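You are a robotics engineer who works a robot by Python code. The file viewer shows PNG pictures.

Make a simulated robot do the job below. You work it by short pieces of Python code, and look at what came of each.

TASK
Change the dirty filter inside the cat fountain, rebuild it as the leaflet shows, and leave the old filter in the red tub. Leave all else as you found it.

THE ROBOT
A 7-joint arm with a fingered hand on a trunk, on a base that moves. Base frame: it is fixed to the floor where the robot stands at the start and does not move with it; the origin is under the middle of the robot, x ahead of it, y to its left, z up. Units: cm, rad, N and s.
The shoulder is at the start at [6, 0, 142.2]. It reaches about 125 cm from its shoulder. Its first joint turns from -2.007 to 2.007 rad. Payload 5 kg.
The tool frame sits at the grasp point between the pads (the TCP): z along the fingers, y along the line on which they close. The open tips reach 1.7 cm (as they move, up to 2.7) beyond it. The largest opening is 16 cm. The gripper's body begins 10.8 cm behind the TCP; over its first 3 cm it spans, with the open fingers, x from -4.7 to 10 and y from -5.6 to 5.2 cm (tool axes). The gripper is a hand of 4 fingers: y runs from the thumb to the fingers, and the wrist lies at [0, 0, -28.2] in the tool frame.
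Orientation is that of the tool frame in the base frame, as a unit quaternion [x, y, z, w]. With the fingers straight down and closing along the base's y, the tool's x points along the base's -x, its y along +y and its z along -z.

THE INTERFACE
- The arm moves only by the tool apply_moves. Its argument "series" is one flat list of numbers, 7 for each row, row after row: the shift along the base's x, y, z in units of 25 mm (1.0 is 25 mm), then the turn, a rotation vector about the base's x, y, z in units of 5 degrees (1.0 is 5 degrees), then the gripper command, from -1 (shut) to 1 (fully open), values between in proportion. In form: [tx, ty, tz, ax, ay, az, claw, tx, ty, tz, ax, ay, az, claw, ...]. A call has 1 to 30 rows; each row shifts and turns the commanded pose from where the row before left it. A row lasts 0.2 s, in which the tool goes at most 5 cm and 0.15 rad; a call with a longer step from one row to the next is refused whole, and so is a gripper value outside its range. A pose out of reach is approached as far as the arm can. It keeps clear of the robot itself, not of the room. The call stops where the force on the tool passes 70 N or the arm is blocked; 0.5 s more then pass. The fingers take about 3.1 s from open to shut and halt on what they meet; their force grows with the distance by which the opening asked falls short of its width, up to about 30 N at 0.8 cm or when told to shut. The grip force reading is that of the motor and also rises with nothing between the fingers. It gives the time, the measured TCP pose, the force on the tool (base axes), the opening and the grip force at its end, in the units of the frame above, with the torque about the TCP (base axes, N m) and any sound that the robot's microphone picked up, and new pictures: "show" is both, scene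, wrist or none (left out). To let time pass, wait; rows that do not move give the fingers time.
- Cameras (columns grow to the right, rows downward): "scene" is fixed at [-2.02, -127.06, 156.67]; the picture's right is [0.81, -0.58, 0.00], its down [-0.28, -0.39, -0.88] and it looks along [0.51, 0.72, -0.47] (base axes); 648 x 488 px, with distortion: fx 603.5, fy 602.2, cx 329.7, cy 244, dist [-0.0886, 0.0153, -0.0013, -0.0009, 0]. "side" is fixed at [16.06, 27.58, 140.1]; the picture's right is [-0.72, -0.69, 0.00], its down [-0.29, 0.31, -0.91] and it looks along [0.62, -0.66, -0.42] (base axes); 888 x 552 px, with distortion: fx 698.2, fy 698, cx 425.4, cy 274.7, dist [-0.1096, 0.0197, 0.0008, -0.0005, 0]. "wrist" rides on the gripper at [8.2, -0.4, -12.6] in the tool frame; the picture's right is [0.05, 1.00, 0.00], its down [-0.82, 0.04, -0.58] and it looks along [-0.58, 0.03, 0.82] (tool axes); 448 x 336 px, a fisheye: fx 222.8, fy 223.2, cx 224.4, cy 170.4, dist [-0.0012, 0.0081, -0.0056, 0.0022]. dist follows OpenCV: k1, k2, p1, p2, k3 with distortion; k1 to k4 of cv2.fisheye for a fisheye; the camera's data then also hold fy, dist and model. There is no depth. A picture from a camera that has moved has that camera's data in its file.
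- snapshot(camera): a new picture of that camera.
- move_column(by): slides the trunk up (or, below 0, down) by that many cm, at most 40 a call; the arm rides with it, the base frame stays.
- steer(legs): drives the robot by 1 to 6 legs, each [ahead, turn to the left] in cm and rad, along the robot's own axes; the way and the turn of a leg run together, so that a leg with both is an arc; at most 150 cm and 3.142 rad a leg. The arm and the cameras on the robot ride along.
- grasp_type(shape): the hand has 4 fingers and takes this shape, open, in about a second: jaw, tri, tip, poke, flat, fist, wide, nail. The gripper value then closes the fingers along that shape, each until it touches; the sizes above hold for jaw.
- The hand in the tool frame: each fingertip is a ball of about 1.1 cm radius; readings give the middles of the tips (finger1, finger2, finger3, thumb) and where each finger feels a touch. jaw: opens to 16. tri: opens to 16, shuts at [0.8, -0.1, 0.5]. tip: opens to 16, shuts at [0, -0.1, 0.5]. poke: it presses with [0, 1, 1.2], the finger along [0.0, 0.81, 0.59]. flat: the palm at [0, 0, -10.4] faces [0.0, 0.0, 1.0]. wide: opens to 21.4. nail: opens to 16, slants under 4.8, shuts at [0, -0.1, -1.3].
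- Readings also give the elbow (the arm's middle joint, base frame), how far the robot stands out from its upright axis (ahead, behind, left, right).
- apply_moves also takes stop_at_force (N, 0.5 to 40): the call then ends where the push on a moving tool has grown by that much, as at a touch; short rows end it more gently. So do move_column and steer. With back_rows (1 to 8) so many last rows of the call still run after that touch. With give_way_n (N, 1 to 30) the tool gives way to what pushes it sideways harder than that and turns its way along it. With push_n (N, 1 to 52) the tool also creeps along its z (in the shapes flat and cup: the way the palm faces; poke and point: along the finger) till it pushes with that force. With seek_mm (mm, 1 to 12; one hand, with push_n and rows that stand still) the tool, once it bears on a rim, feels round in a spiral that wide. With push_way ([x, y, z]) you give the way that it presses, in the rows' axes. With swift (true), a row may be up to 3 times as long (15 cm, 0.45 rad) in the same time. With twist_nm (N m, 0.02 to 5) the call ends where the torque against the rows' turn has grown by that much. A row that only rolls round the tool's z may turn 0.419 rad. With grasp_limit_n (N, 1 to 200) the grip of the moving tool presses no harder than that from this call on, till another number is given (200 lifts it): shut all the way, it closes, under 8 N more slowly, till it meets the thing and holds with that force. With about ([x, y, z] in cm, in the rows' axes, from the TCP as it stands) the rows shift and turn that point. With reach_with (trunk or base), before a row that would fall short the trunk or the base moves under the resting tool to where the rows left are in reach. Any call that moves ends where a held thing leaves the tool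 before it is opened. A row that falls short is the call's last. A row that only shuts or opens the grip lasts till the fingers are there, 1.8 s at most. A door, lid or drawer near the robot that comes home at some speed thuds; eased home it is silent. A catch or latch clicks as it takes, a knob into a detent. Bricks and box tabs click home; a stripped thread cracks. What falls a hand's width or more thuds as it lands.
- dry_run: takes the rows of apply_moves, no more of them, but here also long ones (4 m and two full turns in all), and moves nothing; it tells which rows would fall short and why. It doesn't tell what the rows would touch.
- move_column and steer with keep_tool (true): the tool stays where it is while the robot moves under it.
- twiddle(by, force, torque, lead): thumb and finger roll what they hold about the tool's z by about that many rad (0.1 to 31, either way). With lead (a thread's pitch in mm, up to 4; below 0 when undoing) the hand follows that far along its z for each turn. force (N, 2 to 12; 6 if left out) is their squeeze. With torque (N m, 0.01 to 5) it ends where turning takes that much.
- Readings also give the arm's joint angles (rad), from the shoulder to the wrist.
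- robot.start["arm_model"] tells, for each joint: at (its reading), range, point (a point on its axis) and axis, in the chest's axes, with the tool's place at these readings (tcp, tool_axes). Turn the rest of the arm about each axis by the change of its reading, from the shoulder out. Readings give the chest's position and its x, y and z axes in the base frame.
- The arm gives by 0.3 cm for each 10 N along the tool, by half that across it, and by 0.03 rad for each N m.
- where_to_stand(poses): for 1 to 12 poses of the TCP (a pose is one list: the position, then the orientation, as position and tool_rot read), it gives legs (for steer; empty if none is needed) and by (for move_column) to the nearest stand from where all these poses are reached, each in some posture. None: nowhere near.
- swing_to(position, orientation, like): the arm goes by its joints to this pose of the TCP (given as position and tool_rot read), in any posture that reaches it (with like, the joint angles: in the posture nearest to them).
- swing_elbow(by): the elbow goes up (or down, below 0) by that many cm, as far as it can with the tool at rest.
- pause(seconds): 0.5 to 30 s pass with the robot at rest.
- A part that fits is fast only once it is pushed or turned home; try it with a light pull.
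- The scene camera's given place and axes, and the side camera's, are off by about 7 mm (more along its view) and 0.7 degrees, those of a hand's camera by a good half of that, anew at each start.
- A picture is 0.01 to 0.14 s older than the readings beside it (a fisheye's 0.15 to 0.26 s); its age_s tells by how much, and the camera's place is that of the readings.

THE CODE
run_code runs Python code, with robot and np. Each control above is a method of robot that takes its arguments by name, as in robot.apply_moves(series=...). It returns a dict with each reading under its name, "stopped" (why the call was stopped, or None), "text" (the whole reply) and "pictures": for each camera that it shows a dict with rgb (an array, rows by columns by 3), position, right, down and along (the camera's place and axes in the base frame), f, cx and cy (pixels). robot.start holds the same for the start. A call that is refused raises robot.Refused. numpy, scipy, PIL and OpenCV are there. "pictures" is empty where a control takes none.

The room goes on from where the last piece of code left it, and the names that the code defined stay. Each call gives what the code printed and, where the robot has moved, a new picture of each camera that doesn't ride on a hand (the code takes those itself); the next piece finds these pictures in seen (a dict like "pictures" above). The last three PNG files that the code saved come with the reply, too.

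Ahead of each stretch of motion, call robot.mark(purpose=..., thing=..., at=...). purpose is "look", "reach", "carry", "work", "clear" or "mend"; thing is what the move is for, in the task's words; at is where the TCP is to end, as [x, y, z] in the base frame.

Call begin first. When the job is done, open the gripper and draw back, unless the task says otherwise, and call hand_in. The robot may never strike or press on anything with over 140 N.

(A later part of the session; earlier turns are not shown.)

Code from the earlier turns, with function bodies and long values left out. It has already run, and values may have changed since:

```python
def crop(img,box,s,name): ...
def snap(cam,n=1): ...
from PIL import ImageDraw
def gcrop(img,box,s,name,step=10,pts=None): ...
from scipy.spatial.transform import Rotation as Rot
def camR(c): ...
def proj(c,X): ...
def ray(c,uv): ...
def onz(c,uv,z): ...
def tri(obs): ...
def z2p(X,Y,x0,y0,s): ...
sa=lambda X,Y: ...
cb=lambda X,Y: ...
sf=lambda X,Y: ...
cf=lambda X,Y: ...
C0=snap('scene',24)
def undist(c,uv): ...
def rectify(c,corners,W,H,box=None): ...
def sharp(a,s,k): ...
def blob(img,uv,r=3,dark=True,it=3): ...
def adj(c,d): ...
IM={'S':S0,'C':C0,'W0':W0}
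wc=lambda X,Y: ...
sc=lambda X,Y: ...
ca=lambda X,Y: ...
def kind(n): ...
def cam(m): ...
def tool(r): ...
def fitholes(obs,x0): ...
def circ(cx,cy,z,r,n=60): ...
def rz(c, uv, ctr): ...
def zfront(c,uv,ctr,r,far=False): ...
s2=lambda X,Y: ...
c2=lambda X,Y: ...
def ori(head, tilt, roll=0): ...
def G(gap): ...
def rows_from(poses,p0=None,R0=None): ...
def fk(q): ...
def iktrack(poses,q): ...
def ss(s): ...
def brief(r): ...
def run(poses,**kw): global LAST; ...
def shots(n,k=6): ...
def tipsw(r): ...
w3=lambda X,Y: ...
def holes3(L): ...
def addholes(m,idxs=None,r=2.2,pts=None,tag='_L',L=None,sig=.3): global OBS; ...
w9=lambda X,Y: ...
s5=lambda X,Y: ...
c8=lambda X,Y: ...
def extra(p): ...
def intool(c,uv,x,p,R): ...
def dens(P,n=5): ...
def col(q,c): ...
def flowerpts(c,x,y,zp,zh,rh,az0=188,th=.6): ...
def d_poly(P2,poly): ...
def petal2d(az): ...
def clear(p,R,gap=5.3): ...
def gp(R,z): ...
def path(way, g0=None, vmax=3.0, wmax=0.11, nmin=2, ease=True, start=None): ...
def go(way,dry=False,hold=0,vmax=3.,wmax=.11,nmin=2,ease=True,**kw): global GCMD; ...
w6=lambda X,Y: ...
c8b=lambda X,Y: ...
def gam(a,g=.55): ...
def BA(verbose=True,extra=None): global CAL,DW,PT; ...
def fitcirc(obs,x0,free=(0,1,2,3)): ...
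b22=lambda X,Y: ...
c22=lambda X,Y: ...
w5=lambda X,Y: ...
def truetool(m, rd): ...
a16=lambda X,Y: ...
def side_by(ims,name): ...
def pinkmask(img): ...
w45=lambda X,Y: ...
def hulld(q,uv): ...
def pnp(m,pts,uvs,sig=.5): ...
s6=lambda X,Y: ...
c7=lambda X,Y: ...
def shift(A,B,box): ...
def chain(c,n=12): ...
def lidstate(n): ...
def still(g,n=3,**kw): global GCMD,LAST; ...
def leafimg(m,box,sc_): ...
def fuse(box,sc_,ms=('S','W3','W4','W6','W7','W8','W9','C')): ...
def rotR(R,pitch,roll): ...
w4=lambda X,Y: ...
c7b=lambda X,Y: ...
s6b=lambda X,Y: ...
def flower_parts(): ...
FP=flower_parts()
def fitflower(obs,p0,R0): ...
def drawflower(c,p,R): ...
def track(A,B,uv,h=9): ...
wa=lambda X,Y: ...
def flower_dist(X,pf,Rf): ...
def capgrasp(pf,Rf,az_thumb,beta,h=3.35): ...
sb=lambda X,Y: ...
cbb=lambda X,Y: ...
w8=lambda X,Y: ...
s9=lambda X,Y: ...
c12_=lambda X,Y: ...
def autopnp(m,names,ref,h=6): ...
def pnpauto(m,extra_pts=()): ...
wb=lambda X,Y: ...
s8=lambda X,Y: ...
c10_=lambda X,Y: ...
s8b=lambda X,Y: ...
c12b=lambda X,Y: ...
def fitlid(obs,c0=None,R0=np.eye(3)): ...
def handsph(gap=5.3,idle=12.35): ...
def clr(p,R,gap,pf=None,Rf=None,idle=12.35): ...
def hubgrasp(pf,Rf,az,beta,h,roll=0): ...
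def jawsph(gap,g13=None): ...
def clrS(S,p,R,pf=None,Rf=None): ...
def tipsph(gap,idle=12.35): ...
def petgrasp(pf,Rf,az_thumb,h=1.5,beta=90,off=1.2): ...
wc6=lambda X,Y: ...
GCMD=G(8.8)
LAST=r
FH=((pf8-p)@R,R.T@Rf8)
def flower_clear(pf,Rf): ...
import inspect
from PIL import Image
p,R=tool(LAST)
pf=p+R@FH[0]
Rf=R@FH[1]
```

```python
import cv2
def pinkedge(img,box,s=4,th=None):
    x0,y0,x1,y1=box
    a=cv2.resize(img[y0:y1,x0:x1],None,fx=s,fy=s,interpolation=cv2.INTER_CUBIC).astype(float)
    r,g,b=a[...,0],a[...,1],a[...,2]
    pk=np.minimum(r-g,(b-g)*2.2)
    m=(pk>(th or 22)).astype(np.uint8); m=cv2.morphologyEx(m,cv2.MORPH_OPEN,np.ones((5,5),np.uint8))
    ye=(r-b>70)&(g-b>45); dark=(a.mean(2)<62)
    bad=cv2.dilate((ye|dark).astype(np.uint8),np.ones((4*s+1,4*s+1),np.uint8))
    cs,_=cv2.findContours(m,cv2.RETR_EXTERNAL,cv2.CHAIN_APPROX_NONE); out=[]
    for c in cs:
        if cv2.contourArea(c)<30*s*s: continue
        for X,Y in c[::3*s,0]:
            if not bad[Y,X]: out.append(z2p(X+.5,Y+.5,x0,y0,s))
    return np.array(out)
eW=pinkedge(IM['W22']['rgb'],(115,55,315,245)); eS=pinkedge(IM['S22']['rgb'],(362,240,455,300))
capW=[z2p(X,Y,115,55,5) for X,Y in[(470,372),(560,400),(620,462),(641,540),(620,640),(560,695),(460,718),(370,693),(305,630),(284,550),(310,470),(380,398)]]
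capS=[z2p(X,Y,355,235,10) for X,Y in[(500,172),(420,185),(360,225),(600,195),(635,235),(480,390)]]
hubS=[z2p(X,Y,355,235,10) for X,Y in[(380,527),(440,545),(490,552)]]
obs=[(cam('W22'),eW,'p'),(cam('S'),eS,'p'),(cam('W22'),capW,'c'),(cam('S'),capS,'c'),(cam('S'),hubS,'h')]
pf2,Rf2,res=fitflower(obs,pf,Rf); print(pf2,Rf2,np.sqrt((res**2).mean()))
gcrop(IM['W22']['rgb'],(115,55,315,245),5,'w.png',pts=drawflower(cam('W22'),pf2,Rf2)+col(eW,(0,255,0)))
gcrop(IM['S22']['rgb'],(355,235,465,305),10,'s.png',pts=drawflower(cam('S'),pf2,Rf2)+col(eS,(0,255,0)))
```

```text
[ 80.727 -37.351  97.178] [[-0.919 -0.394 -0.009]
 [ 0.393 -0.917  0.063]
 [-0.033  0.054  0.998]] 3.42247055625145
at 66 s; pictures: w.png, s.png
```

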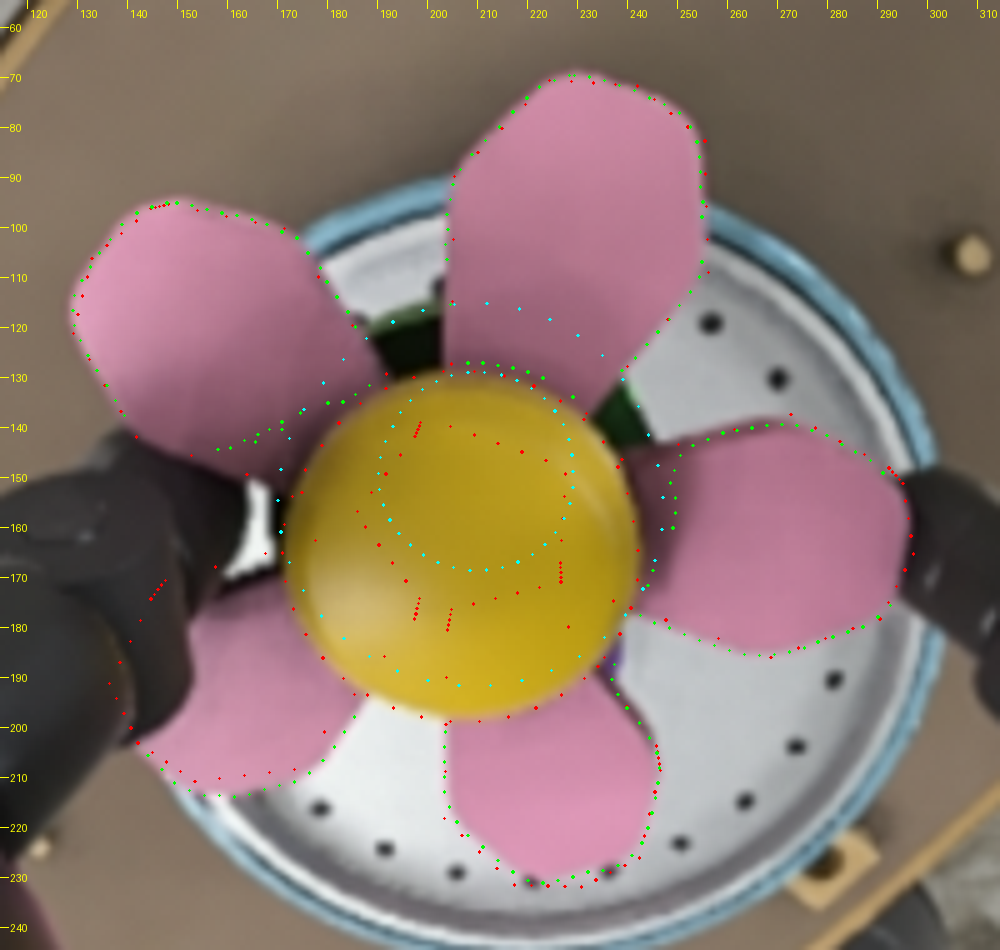

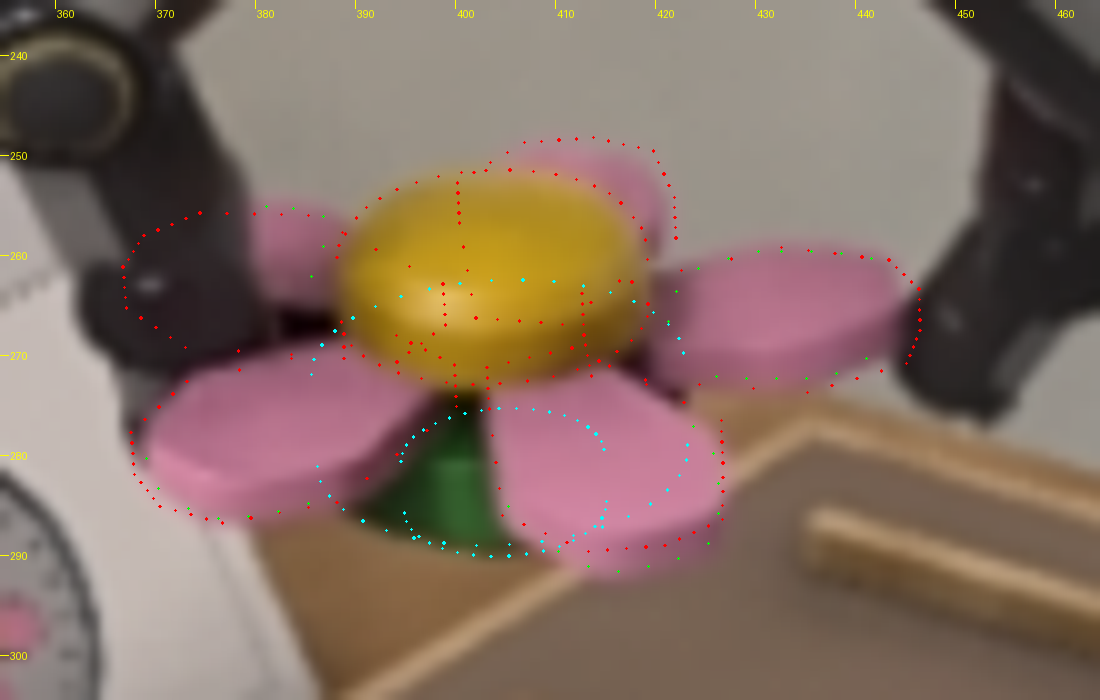

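```python
p,R=tool(LAST); FH=(R.T@(pf2-p),R.T@Rf2); print(FH)
def flowerpose(pfl,az1):
    # tool pose that puts the held flower level at pfl with the pinch line (thumb->finger) toward azimuth az1
    n=FH[1][:,2]; y=np.array([0,1.,0]); y=y-n*(y@n); y/=np.linalg.norm(y)
    A=np.c_[y,np.cross(n,y),n]; a=np.radians(az1); yw=np.array([np.cos(a),np.sin(a),0]); B=np.c_[yw,np.cross([0,0,1],yw),[0,0,1]]
    Rt=B@A.T; return np.array(pfl)-Rt@FH[0],Rt
FSET=np.array([77.5,-58.5,81.4])
pa,Ra=flowerpose(FSET,260)
X=pa+tipsph(8.7,10.4)[:,:3]@Ra.T; print('lowest finger point',(X[:,2]-tipsph(8.7,10.4)[:,3]).min(), pa,Ra)
print('petal az',[np.degrees(np.arctan2(*( (Ra@FH[1]@P.mean(0))[[1,0]])))%360 for P in FP[:5]])
p1,R1=flowerpose([78.5,-53,96.0],250); p2,R2=flowerpose([77.5,-58.3,89],260); p3,R3=flowerpose(FSET+[0,0,1.0],260)
way=[(p1,R1,GCMD),(p2,R2,GCMD),(p3,R3,GCMD)]
ps=go(way,dry=True,vmax=2.2,wmax=.07)
for q,Q,g in ps: print(q.round(1),clrS(tipsph(8.7,10.4),q,Q)['bowl'],flower_clear(q+Q@FH[0],Q@FH[1]))
```

```text
(array([-0.349, -1.3  ,  1.93 ]), array([[-0.924,  0.318,  0.215],
       [ 0.323,  0.946, -0.011],
       [-0.207,  0.059, -0.977]]))
lowest finger point 81.25783544645564 [ 77.198 -59.789  83.346] [[ 0.961 -0.174  0.213]
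 [-0.172 -0.985 -0.026]
 [ 0.215 -0.011 -0.977]]
petal az [np.float64(188.84451799744141), np.float64(260.84451799744147), np.float64(332.84451799744147), np.float64(44.844517997441436), np.float64(116.84451799744147)]
18 every row is in reach
[ 79.6 -39.4  99.2] 7.51 {'bowl': 6.88, 'lid': 6.65, 'ring': 5.82, 'pipe': 5.03}
[ 79.5 -40.9  99.1] 7.5 {'bowl': 6.68, 'lid': 6.5, 'ring': 6.3, 'pipe': 5.51}
[ 79.3 -42.7  99.1] 7.45 {'bowl': 6.54, 'lid': 6.34, 'ring': 6.91, 'pipe': 6.23}
[ 79.1 -44.5  99. ] 7.26 {'bowl': 6.41, 'lid': 6.18, 'ring': 7.5, 'pipe': 6.49}
[ 78.9 -46.5  98.9] 7.05 {'bowl': 6.29, 'lid': 6.12, 'ring': 7.97, 'pipe': 7.21}
[ 78.7 -48.5  98.8] 6.91 {'bowl': 6.34, 'lid': 6.39, 'ring': 8.74, 'pipe': 8.23}
[ 78.5 -50.4  98.6] 6.88 {'bowl': 6.81, 'lid': 7.07, 'ring': 9.73, 'pipe': 9.44}
[ 78.2 -52.2  98.3] 7.08 {'bowl': 7.57, 'lid': 7.82, 'ring': 10.91, 'pipe': 10.8}
[ 78.  -53.9  98. ] 7.5 {'bowl': 8.08, 'lid': 8.05, 'ring': 12.17, 'pipe': 12.21}
[ 77.8 -55.6  97.3] 7.86 {'bowl': 8.01, 'lid': 8.19, 'ring': 13.34, 'pipe': 13.56}
[ 77.5 -57.3  95.7] 7.96 {'bowl': 7.73, 'lid': 8.17, 'ring': 14.4, 'pipe': 14.86}
[ 77.3 -58.7  93.7] 8.0 {'bowl': 7.66, 'lid': 8.32, 'ring': 15.35, 'pipe': 16.03}
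[ 77.2 -59.5  91.7] 8.1 {'bowl': 7.78, 'lid': 8.59, 'ring': 16.04, 'pipe': 16.84}
[ 77.2 -59.6  90. ] 7.96 {'bowl': 7.82, 'lid': 8.7, 'ring': 16.24, 'pipe': 17.02}
[ 77.2 -59.7  88.3] 7.47 {'bowl': 7.89, 'lid': 8.79, 'ring': 16.34, 'pipe': 17.09}
[ 77.2 -59.8  86.8] 6.99 {'bowl': 7.94, 'lid': 8.86, 'ring': 16.41, 'pipe': 17.14}
[ 77.2 -59.8  85.4] 6.67 {'bowl': 7.96, 'lid': 8.91, 'ring': 16.46, 'pipe': 17.16}
[ 77.2 -59.8  84.3] 6.55 {'bowl': 7.96, 'lid': 8.93, 'ring': 16.48, 'pipe': 17.16}
at 66 s; pictures: scene, side
```

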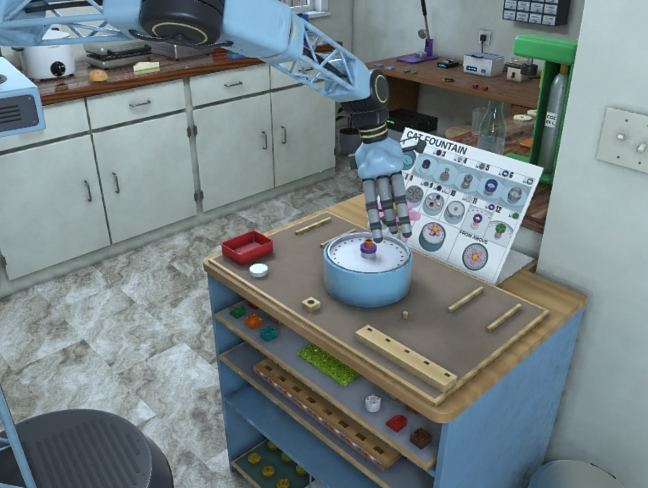

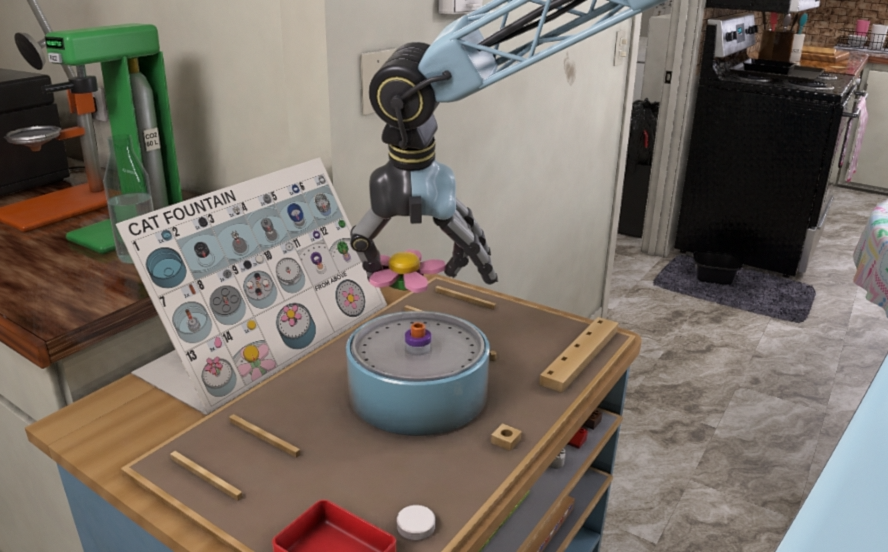

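```python
robot.mark(purpose='carry',thing='flower (hub, petals and cap)',at=[float(v) for v in pa])
r=go(way,vmax=2.2,wmax=.07,hold=2)
shots(23,4)
p,R=tool(LAST); pf=p+R@FH[0]; Rf=R@FH[1]; print(pf)
gcrop(IM['W23']['rgb'],(60,0,448,300),3,'w.png',step=20,pts=drawflower(cam('W23'),pf,Rf))
gcrop(IM['S23']['rgb'],(420,240,600,380),6,'s.png',pts=drawflower(cam('S'),pf,Rf))
gcrop(IM['C23']['rgb'],(390,270,510,380),9,'c.png',pts=drawflower(cam('C'),pf,Rf))
```

```text
stopped : None | t : 70.7 | position : [77.06, -59.84, 84.28] | tool_rot : [0.99, -0.087, 0.109, 0.003] | wrist_force : [0.1, -0.3, 0.1] | mean force : [0.09, -0.05, -0.9] | torque : [0.01, -0.01, 0.03] | finger_gap : 8.65 | grasp_force : 3.6 | fingertips : [[3.11, 10.4, -0.06], [-0.04, 5.36, 0.7], [-2.99, 10.5, -0.05], [0.04, -5.6, 0.39]] | touch : [None, [0.09, 4.57, 0.28], None, [-0.01, -5.14, 0.12]] | joint angles : [1.07, 1.785, 1.175, 0.712, 1.792, -0.939, -1.775] | joints allow a turn about the tool's z of : [4.887, -1.222] | chest position : [0.05, -0.04, 142.31] | 
  err to goal [-0.138 -0.051 -0.066] [ 0.083 -0.111  0.036]
[ 77.365 -58.548  82.337]
at 71 s; pictures: scene, side, w.png, s.png, c.png
```

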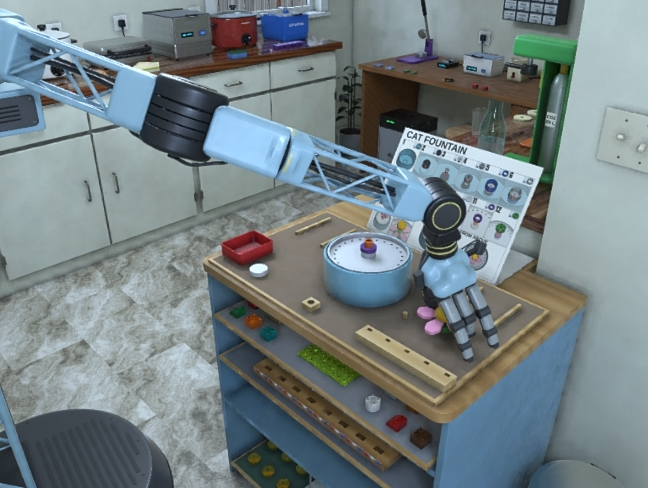

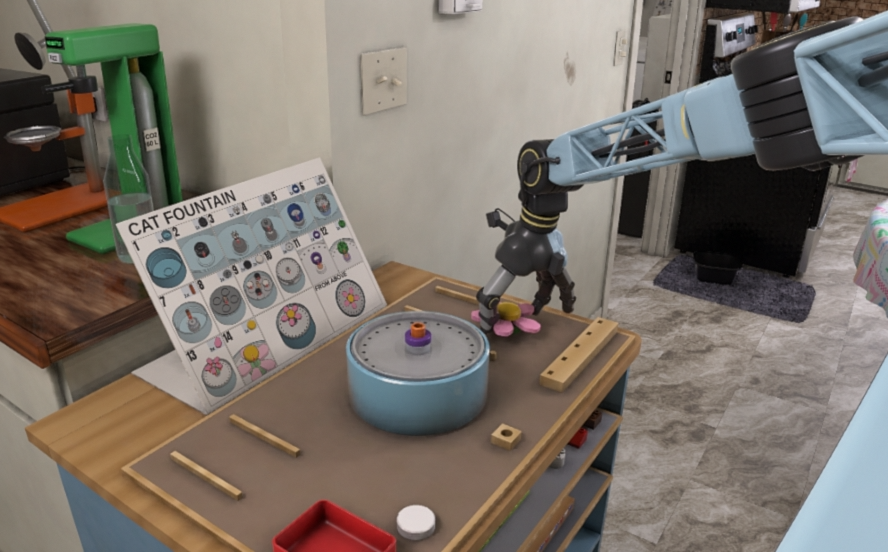

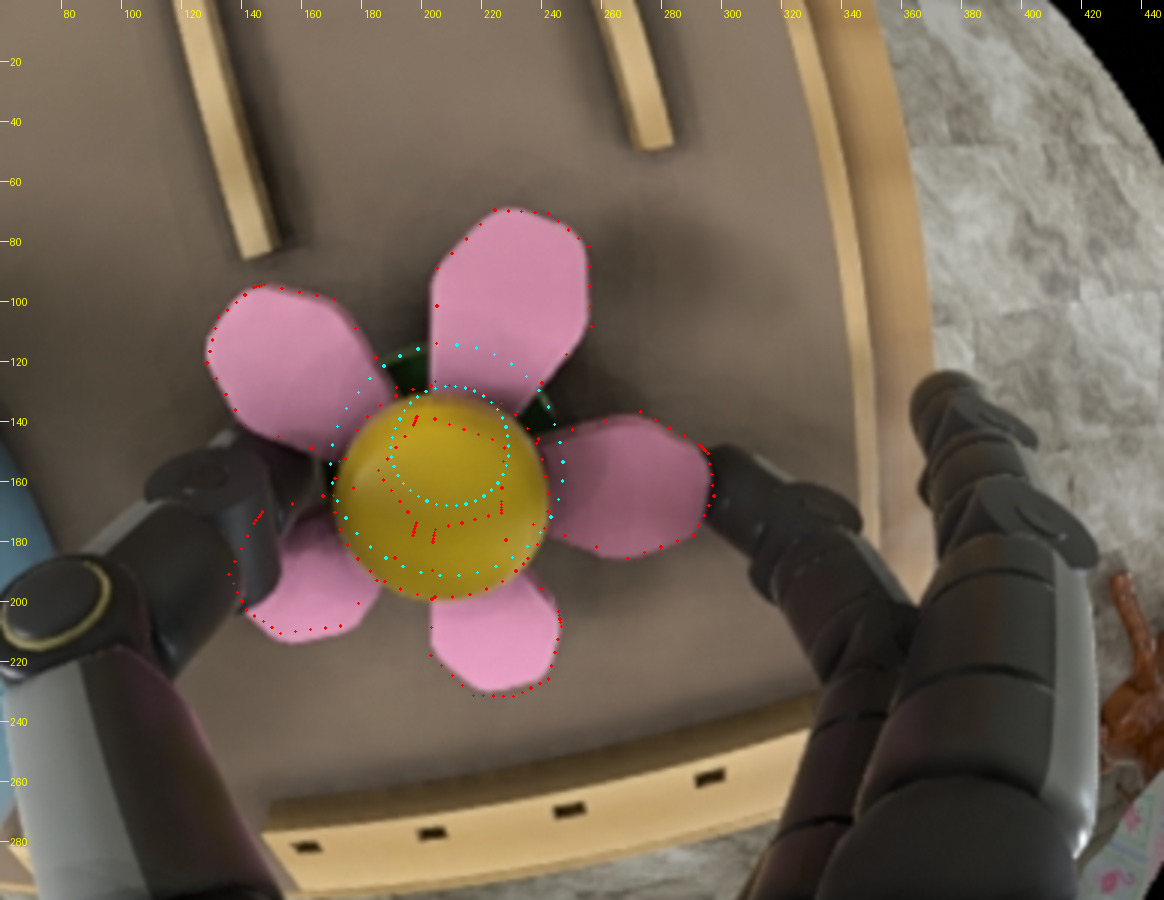

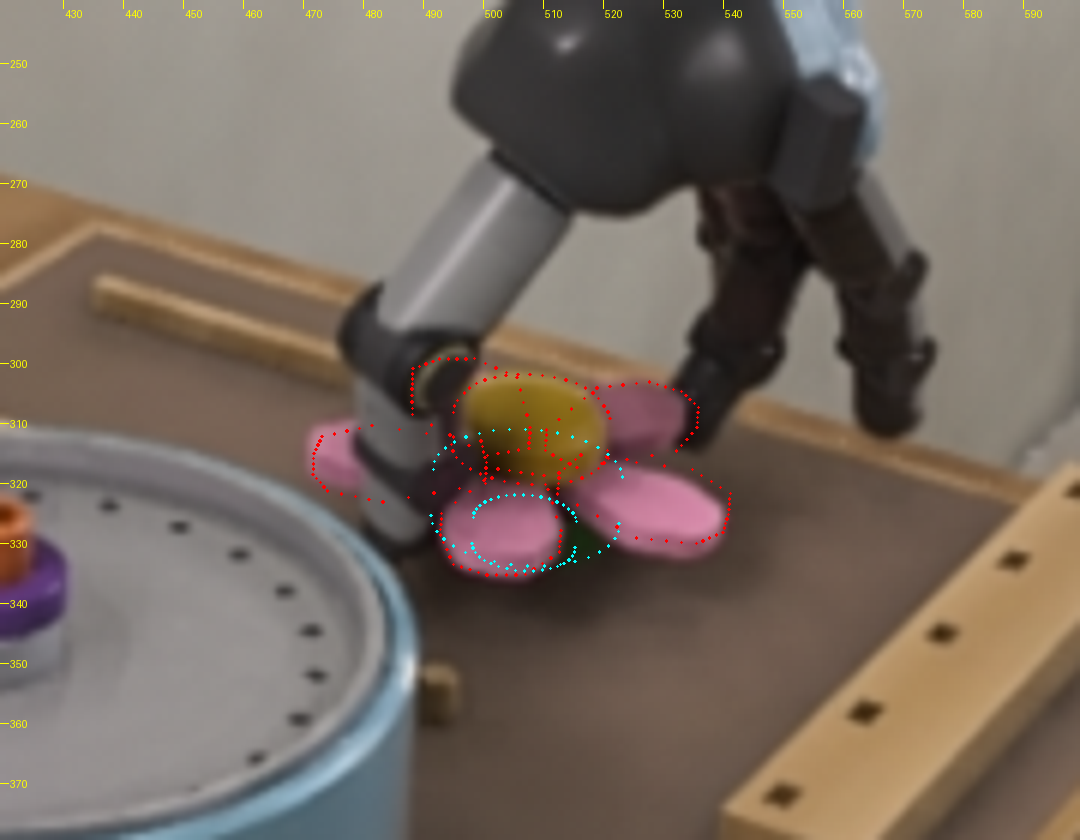

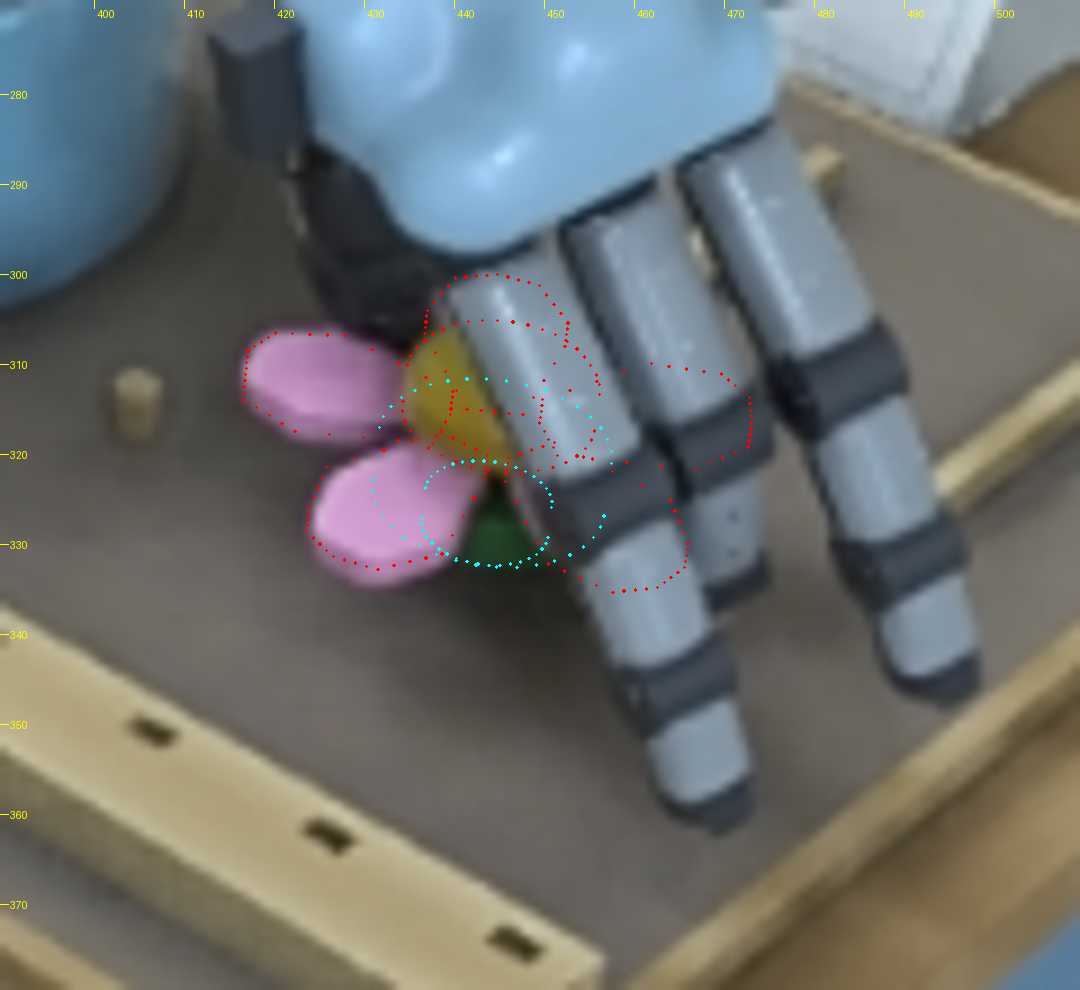

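```python
p,R=tool(LAST)
dR=Rot.from_rotvec([0,np.radians(3),0]).as_matrix()
piv=p+R@np.array([0,0,.3])
def about(p,R,piv,dR): return piv+dR@(p-piv),dR@R
p1,R1=about(p,R,piv,dR)
ps=[]
for i,dz in enumerate([.25,.45,.6,.72,.82,.92,1.0,1.08,1.16]):
    s=min(1,(i+1)/3); q,Q=about(p,R,piv,Rot.from_rotvec([0,np.radians(3*s),0]).as_matrix()); ps.append((q-[0,0,dz],Q,GCMD))
r=run(ps,stop_at_force=2.0)
print(r['text'])
shots(24,3)
p,R=tool(LAST); pf=p+R@FH[0]; Rf=R@FH[1]; print(pf)
gcrop(IM['W24']['rgb'],(100,40,330,260),4,'w.png',step=20,pts=drawflower(cam('W24'),pf,Rf))
gcrop(IM['S24']['rgb'],(460,280,580,360),8,'s.png',pts=drawflower(cam('S'),pf,Rf))
gcrop(IM['C24']['rgb'],(400,290,500,370),9,'c.png',pts=drawflower(cam('C'),pf,Rf))
```

```text
stopped : stopped in row 8: the force on the tool changed by as much as was asked; the commanded pose now lies on the row's line, as far along as the tool got | t : 72.8 | position : [77.06, -59.8, 83.47] | tool_rot : [0.993, -0.087, 0.084, 0.007] | wrist_force : [0.0, 0.0, -1.1] | torque : [-0.01, -0.03, 0.0] | finger_gap : 8.32 | grasp_force : 0.1 | fingertips : [[3.04, 12.28, -1.33], [-0.05, 5.22, 0.6], [-2.97, 12.36, -1.29], [0.04, -5.58, 0.43]] | touch : [None, [0.1, 4.65, -0.39], None, [-0.03, -5.09, 0.05]] | joint angles : [1.016, 1.803, 1.175, 0.62, 1.805, -0.99, -1.806] | joints allow a turn about the tool's z of : [4.887, -1.047] | chest position : [0.06, -0.03, 142.31] | stopped in row 8 : the force on the tool changed by as much as was asked; the commanded pose now lies on the row's line, as far along as the tool got | 
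  err to goal [-0.015  0.04   0.347] [-0.204 -0.087 -0.023]
t: 72.8
position: [77.06, -59.8, 83.47]
tool_rot: [0.993, -0.087, 0.084, 0.007]
wrist_force: [0.0, 0.0, -1.1]
torque: [-0.01, -0.03, 0.0]
finger_gap: 8.32
grasp_force: 0.1
shape: tip
fingertips: [[3.04, 12.28, -1.33], [-0.05, 5.22, 0.6], [-2.97, 12.36, -1.29], [0.04, -5.58, 0.43]]
touch: [-, [0.1, 4.65, -0.39], -, [-0.03, -5.09, 0.05]]
joint angles: [1.016, 1.803, 1.175, 0.62, 1.805, -0.99, -1.806]
elbow: [34.96, -39.12, 129.1]
joints allow a turn about the tool's z of: [4.887, -1.047]
trunk travel left (down, up): [-77.8, 21.2]
robot x, y, heading: [-0.21, 0.1, -0.005]
stands out: [85.3, 31.0, 35.0, 74.0]
chest position: [0.06, -0.03, 142.31]
chest axes: [[1.0, 0.0, -0.0002], [0.0, 1.0, 0.0002], [0.0002, -0.0002, 1.0]]
stopped in row 8: the force on the tool changed by as much as was asked; the commanded pose now lies on the row's line, as far along as the tool got
[ 77.267 -58.515  81.509]
at 73 s; pictures: scene, side, w.png, s.png, c.png
```

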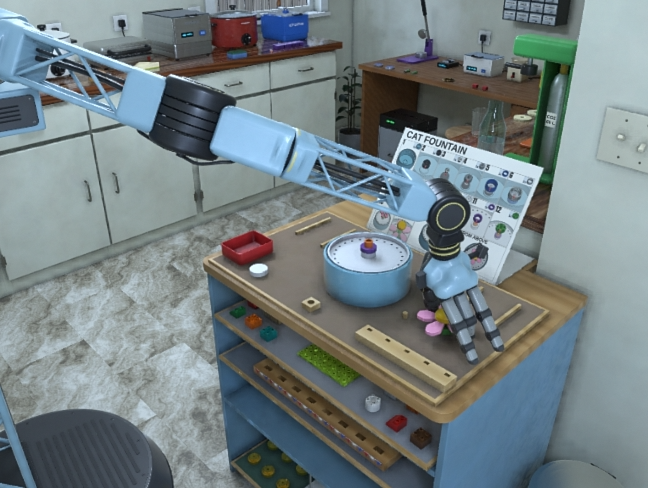

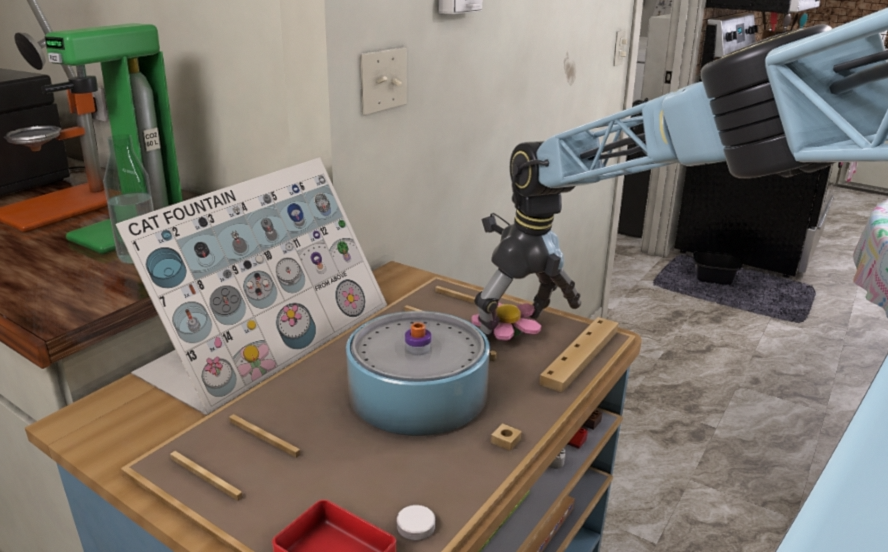

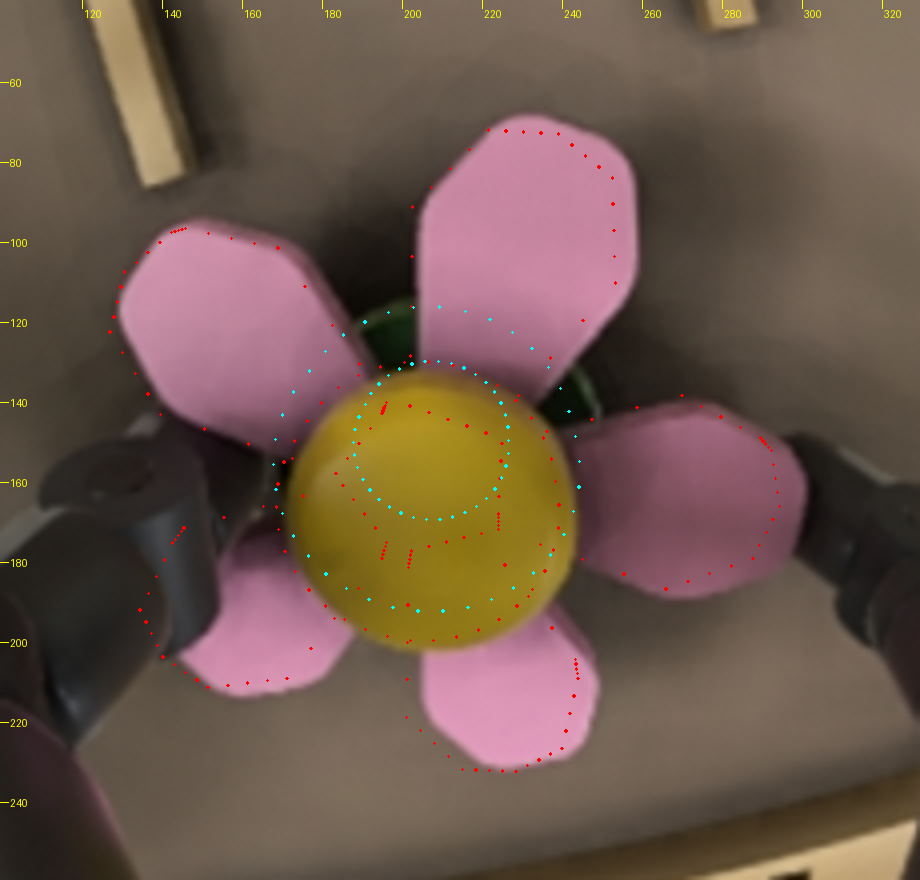

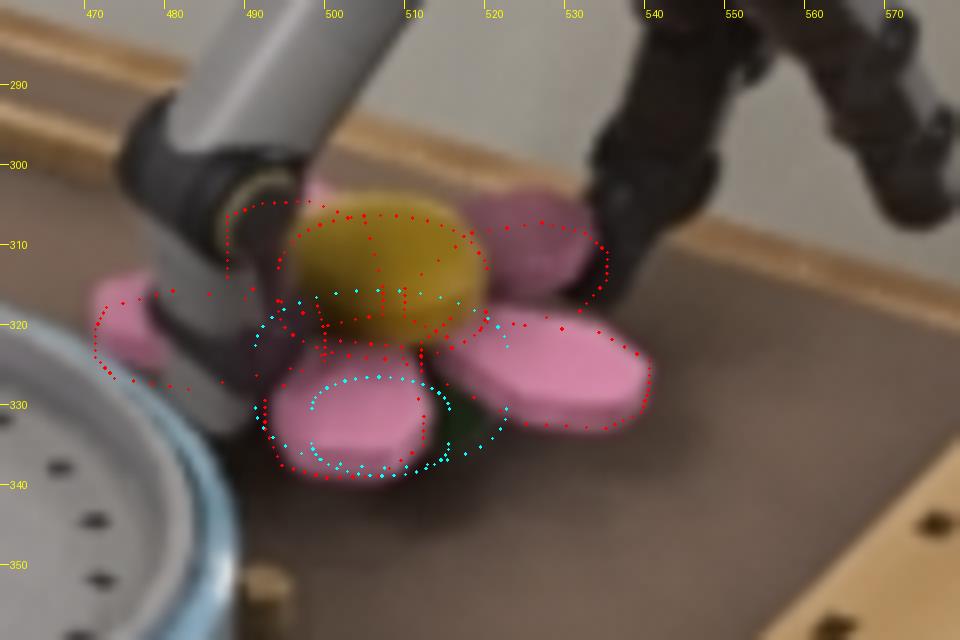

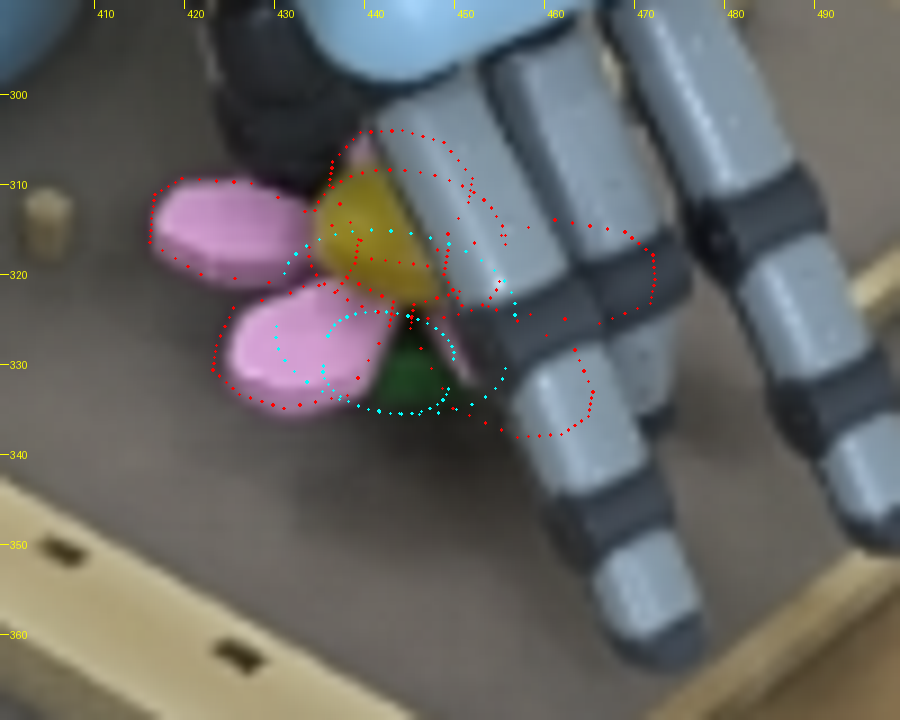

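```python
print(list(IM.keys()))
gcrop(IM['S24']['rgb'],(110,150,400,420),4,'s.png',step=0)
gcrop(IM['C0']['rgb'] if 'C0' in IM else C0['rgb'],(360,120,550,290),6,'c.png',step=0)
ws=[k for k in IM if k[0]=='W' and k[1:].isdigit()]
sheet=Image.new('RGB',(448*4,336*((len(ws)+3)//4)))
for i,k in enumerate(ws):
    im=Image.fromarray(IM[k]['rgb']); ImageDraw.Draw(im).text((3,3),k,fill=(255,255,0)); sheet.paste(im,(448*(i%4),336*(i//4)))
sheet.save('w.png')
```

```text
['S', 'C', 'W0', 'W2', 'S2', 'C2', 'W3', 'S3', 'C3', 'W4', 'S4', 'C4', 'W5', 'S5', 'C5', 'W6', 'S6', 'C6', 'W7', 'S7', 'C7', 'W8', 'S8', 'C8', 'W9', 'S9', 'C9', 'W10', 'S10', 'C10', 'W11', 'S11', 'C11', 'W12', 'S12', 'C12', 'W13', 'S13', 'C13', 'W14', 'S14', 'C14', 'W15', 'S15', 'C15', 'W16', 'S16', 'C16', 'W17', 'S17', 'C17', 'W18', 'S18', 'C18', 'W19', 'S19', 'C19', 'W20', 'S20', 'C20', 'W21', 'S21', 'C21', 'W22', 'S22', 'C22', 'W23', 'S23', 'C23', 'W24', 'S24', 'C24']
at 73 s; pictures: s.png, c.png
```

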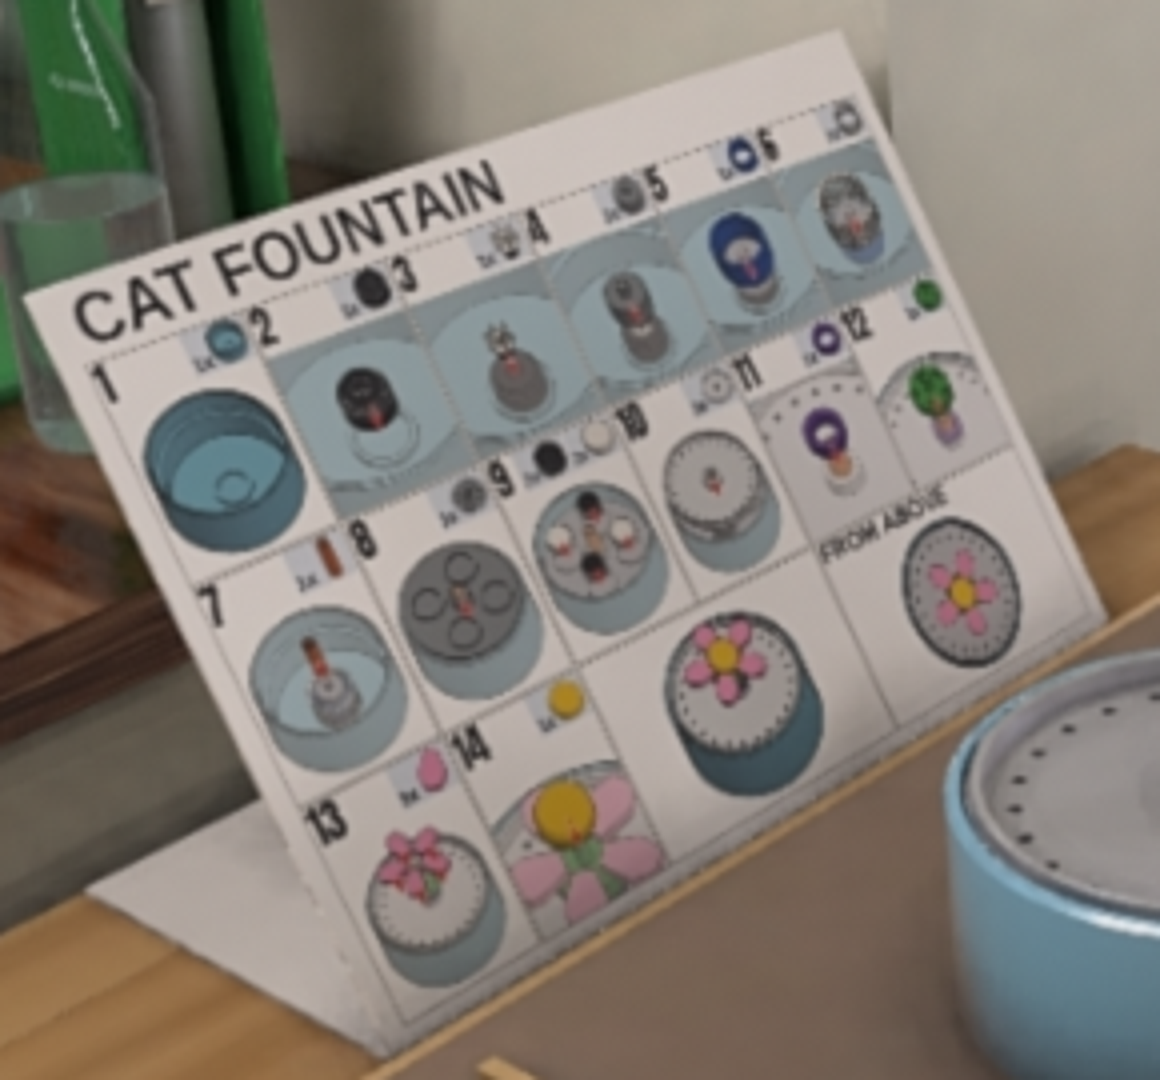

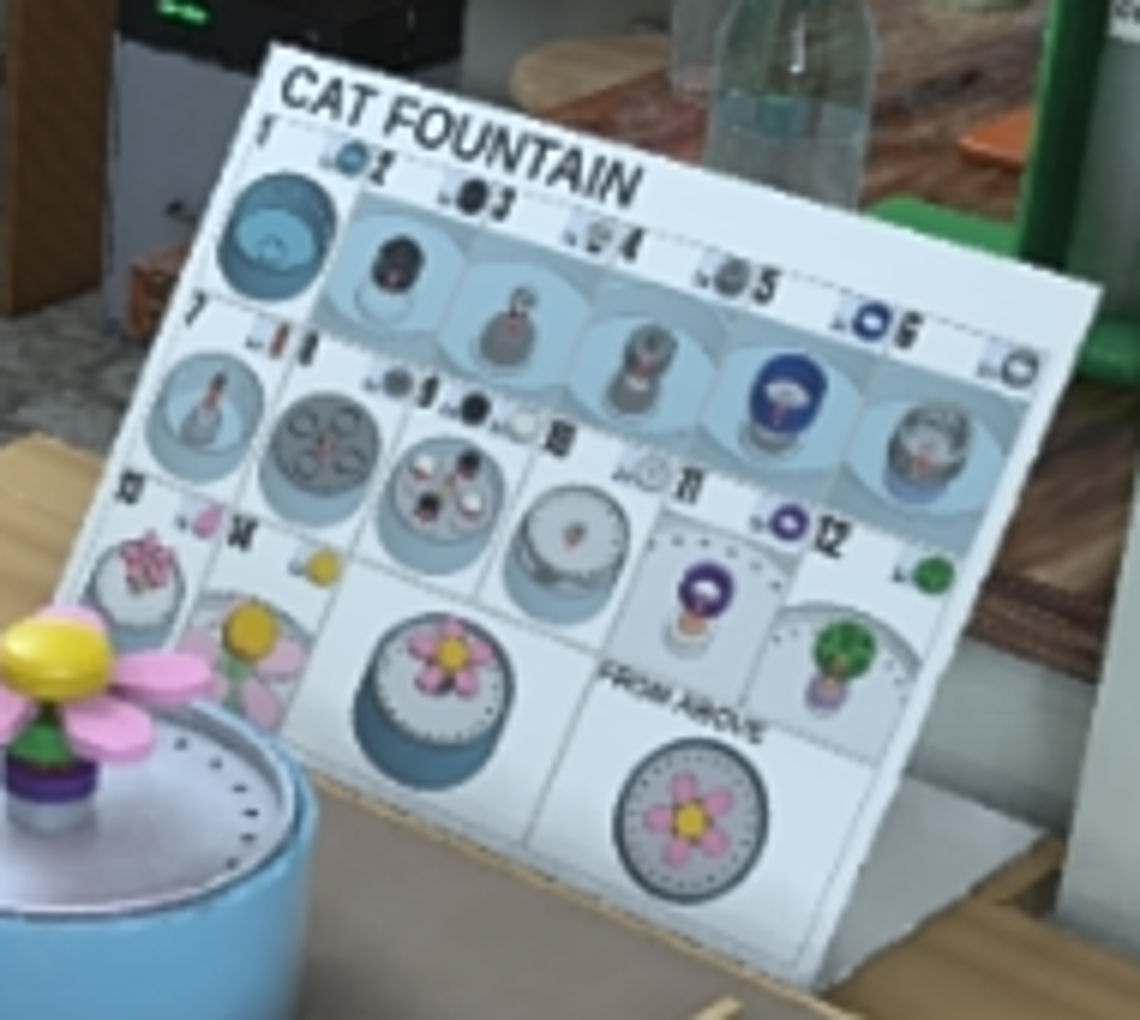

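```python
gcrop(IM['S24']['rgb'],(482,416,532,456),20,'s.png',step=5)
gcrop(IM['C24']['rgb'],(294,290,328,320),28,'c.png',step=5)
a=gcrop(IM['S24']['rgb'],(395,312,440,362),14,None,step=5,pts=col(proj(cam('S'),np.r_[circ(75.8,-34.74,91.27,1.83,n=40),circ(75.8,-34.74,90.27,1.83,n=40),circ(75.8,-34.74,92.7,1,n=20),circ(75.8,-34.74,88.98,1.77,n=40)]),(0,255,0)))
b=gcrop(IM['C24']['rgb'],(352,232,386,266),20,None,step=5,pts=col(proj(cam('C'),np.r_[circ(75.8,-34.74,91.27,1.83,n=40),circ(75.8,-34.74,90.27,1.83,n=40),circ(75.8,-34.74,92.7,1,n=20),circ(75.8,-34.74,88.98,1.77,n=40)]),(0,255,0)))
print(PT.keys())
sh=Image.new('RGB',(a.width+b.width,max(a.height,b.height))); sh.paste(a,(0,0)); sh.paste(b,(a.width,0)); sh.save('r.png')
```

```text
dict_keys(['_L0', '_L1', '_L10', '_L11', '_L12', '_L13', '_L14', '_L15', '_L16', '_L17', '_L18', '_L2', '_L21', '_L22', '_L3', '_L4', '_L5', '_L7', '_L8', '_L9', '_f1', '_f1b', '_f1d', '_f2', '_f2b', '_f2c', '_f2d', '_f3', '_f3b', '_f3c', '_f3d', '_th', '_thb', '_thc', '_thd', 'blk', 'filter', 'frBL', 'frBR', 'frFR', 'h1', 'h2', 'h3', 'h4', 'h5', 'leafTL', 'leafTR', 'peg', 'railL2_f', 'railL_b', 'railL_f', 'railR2_b', 'railR2_f', 'railR_b', 'railR_f'])
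at 73 s; pictures: s.png, c.png, r.png
```

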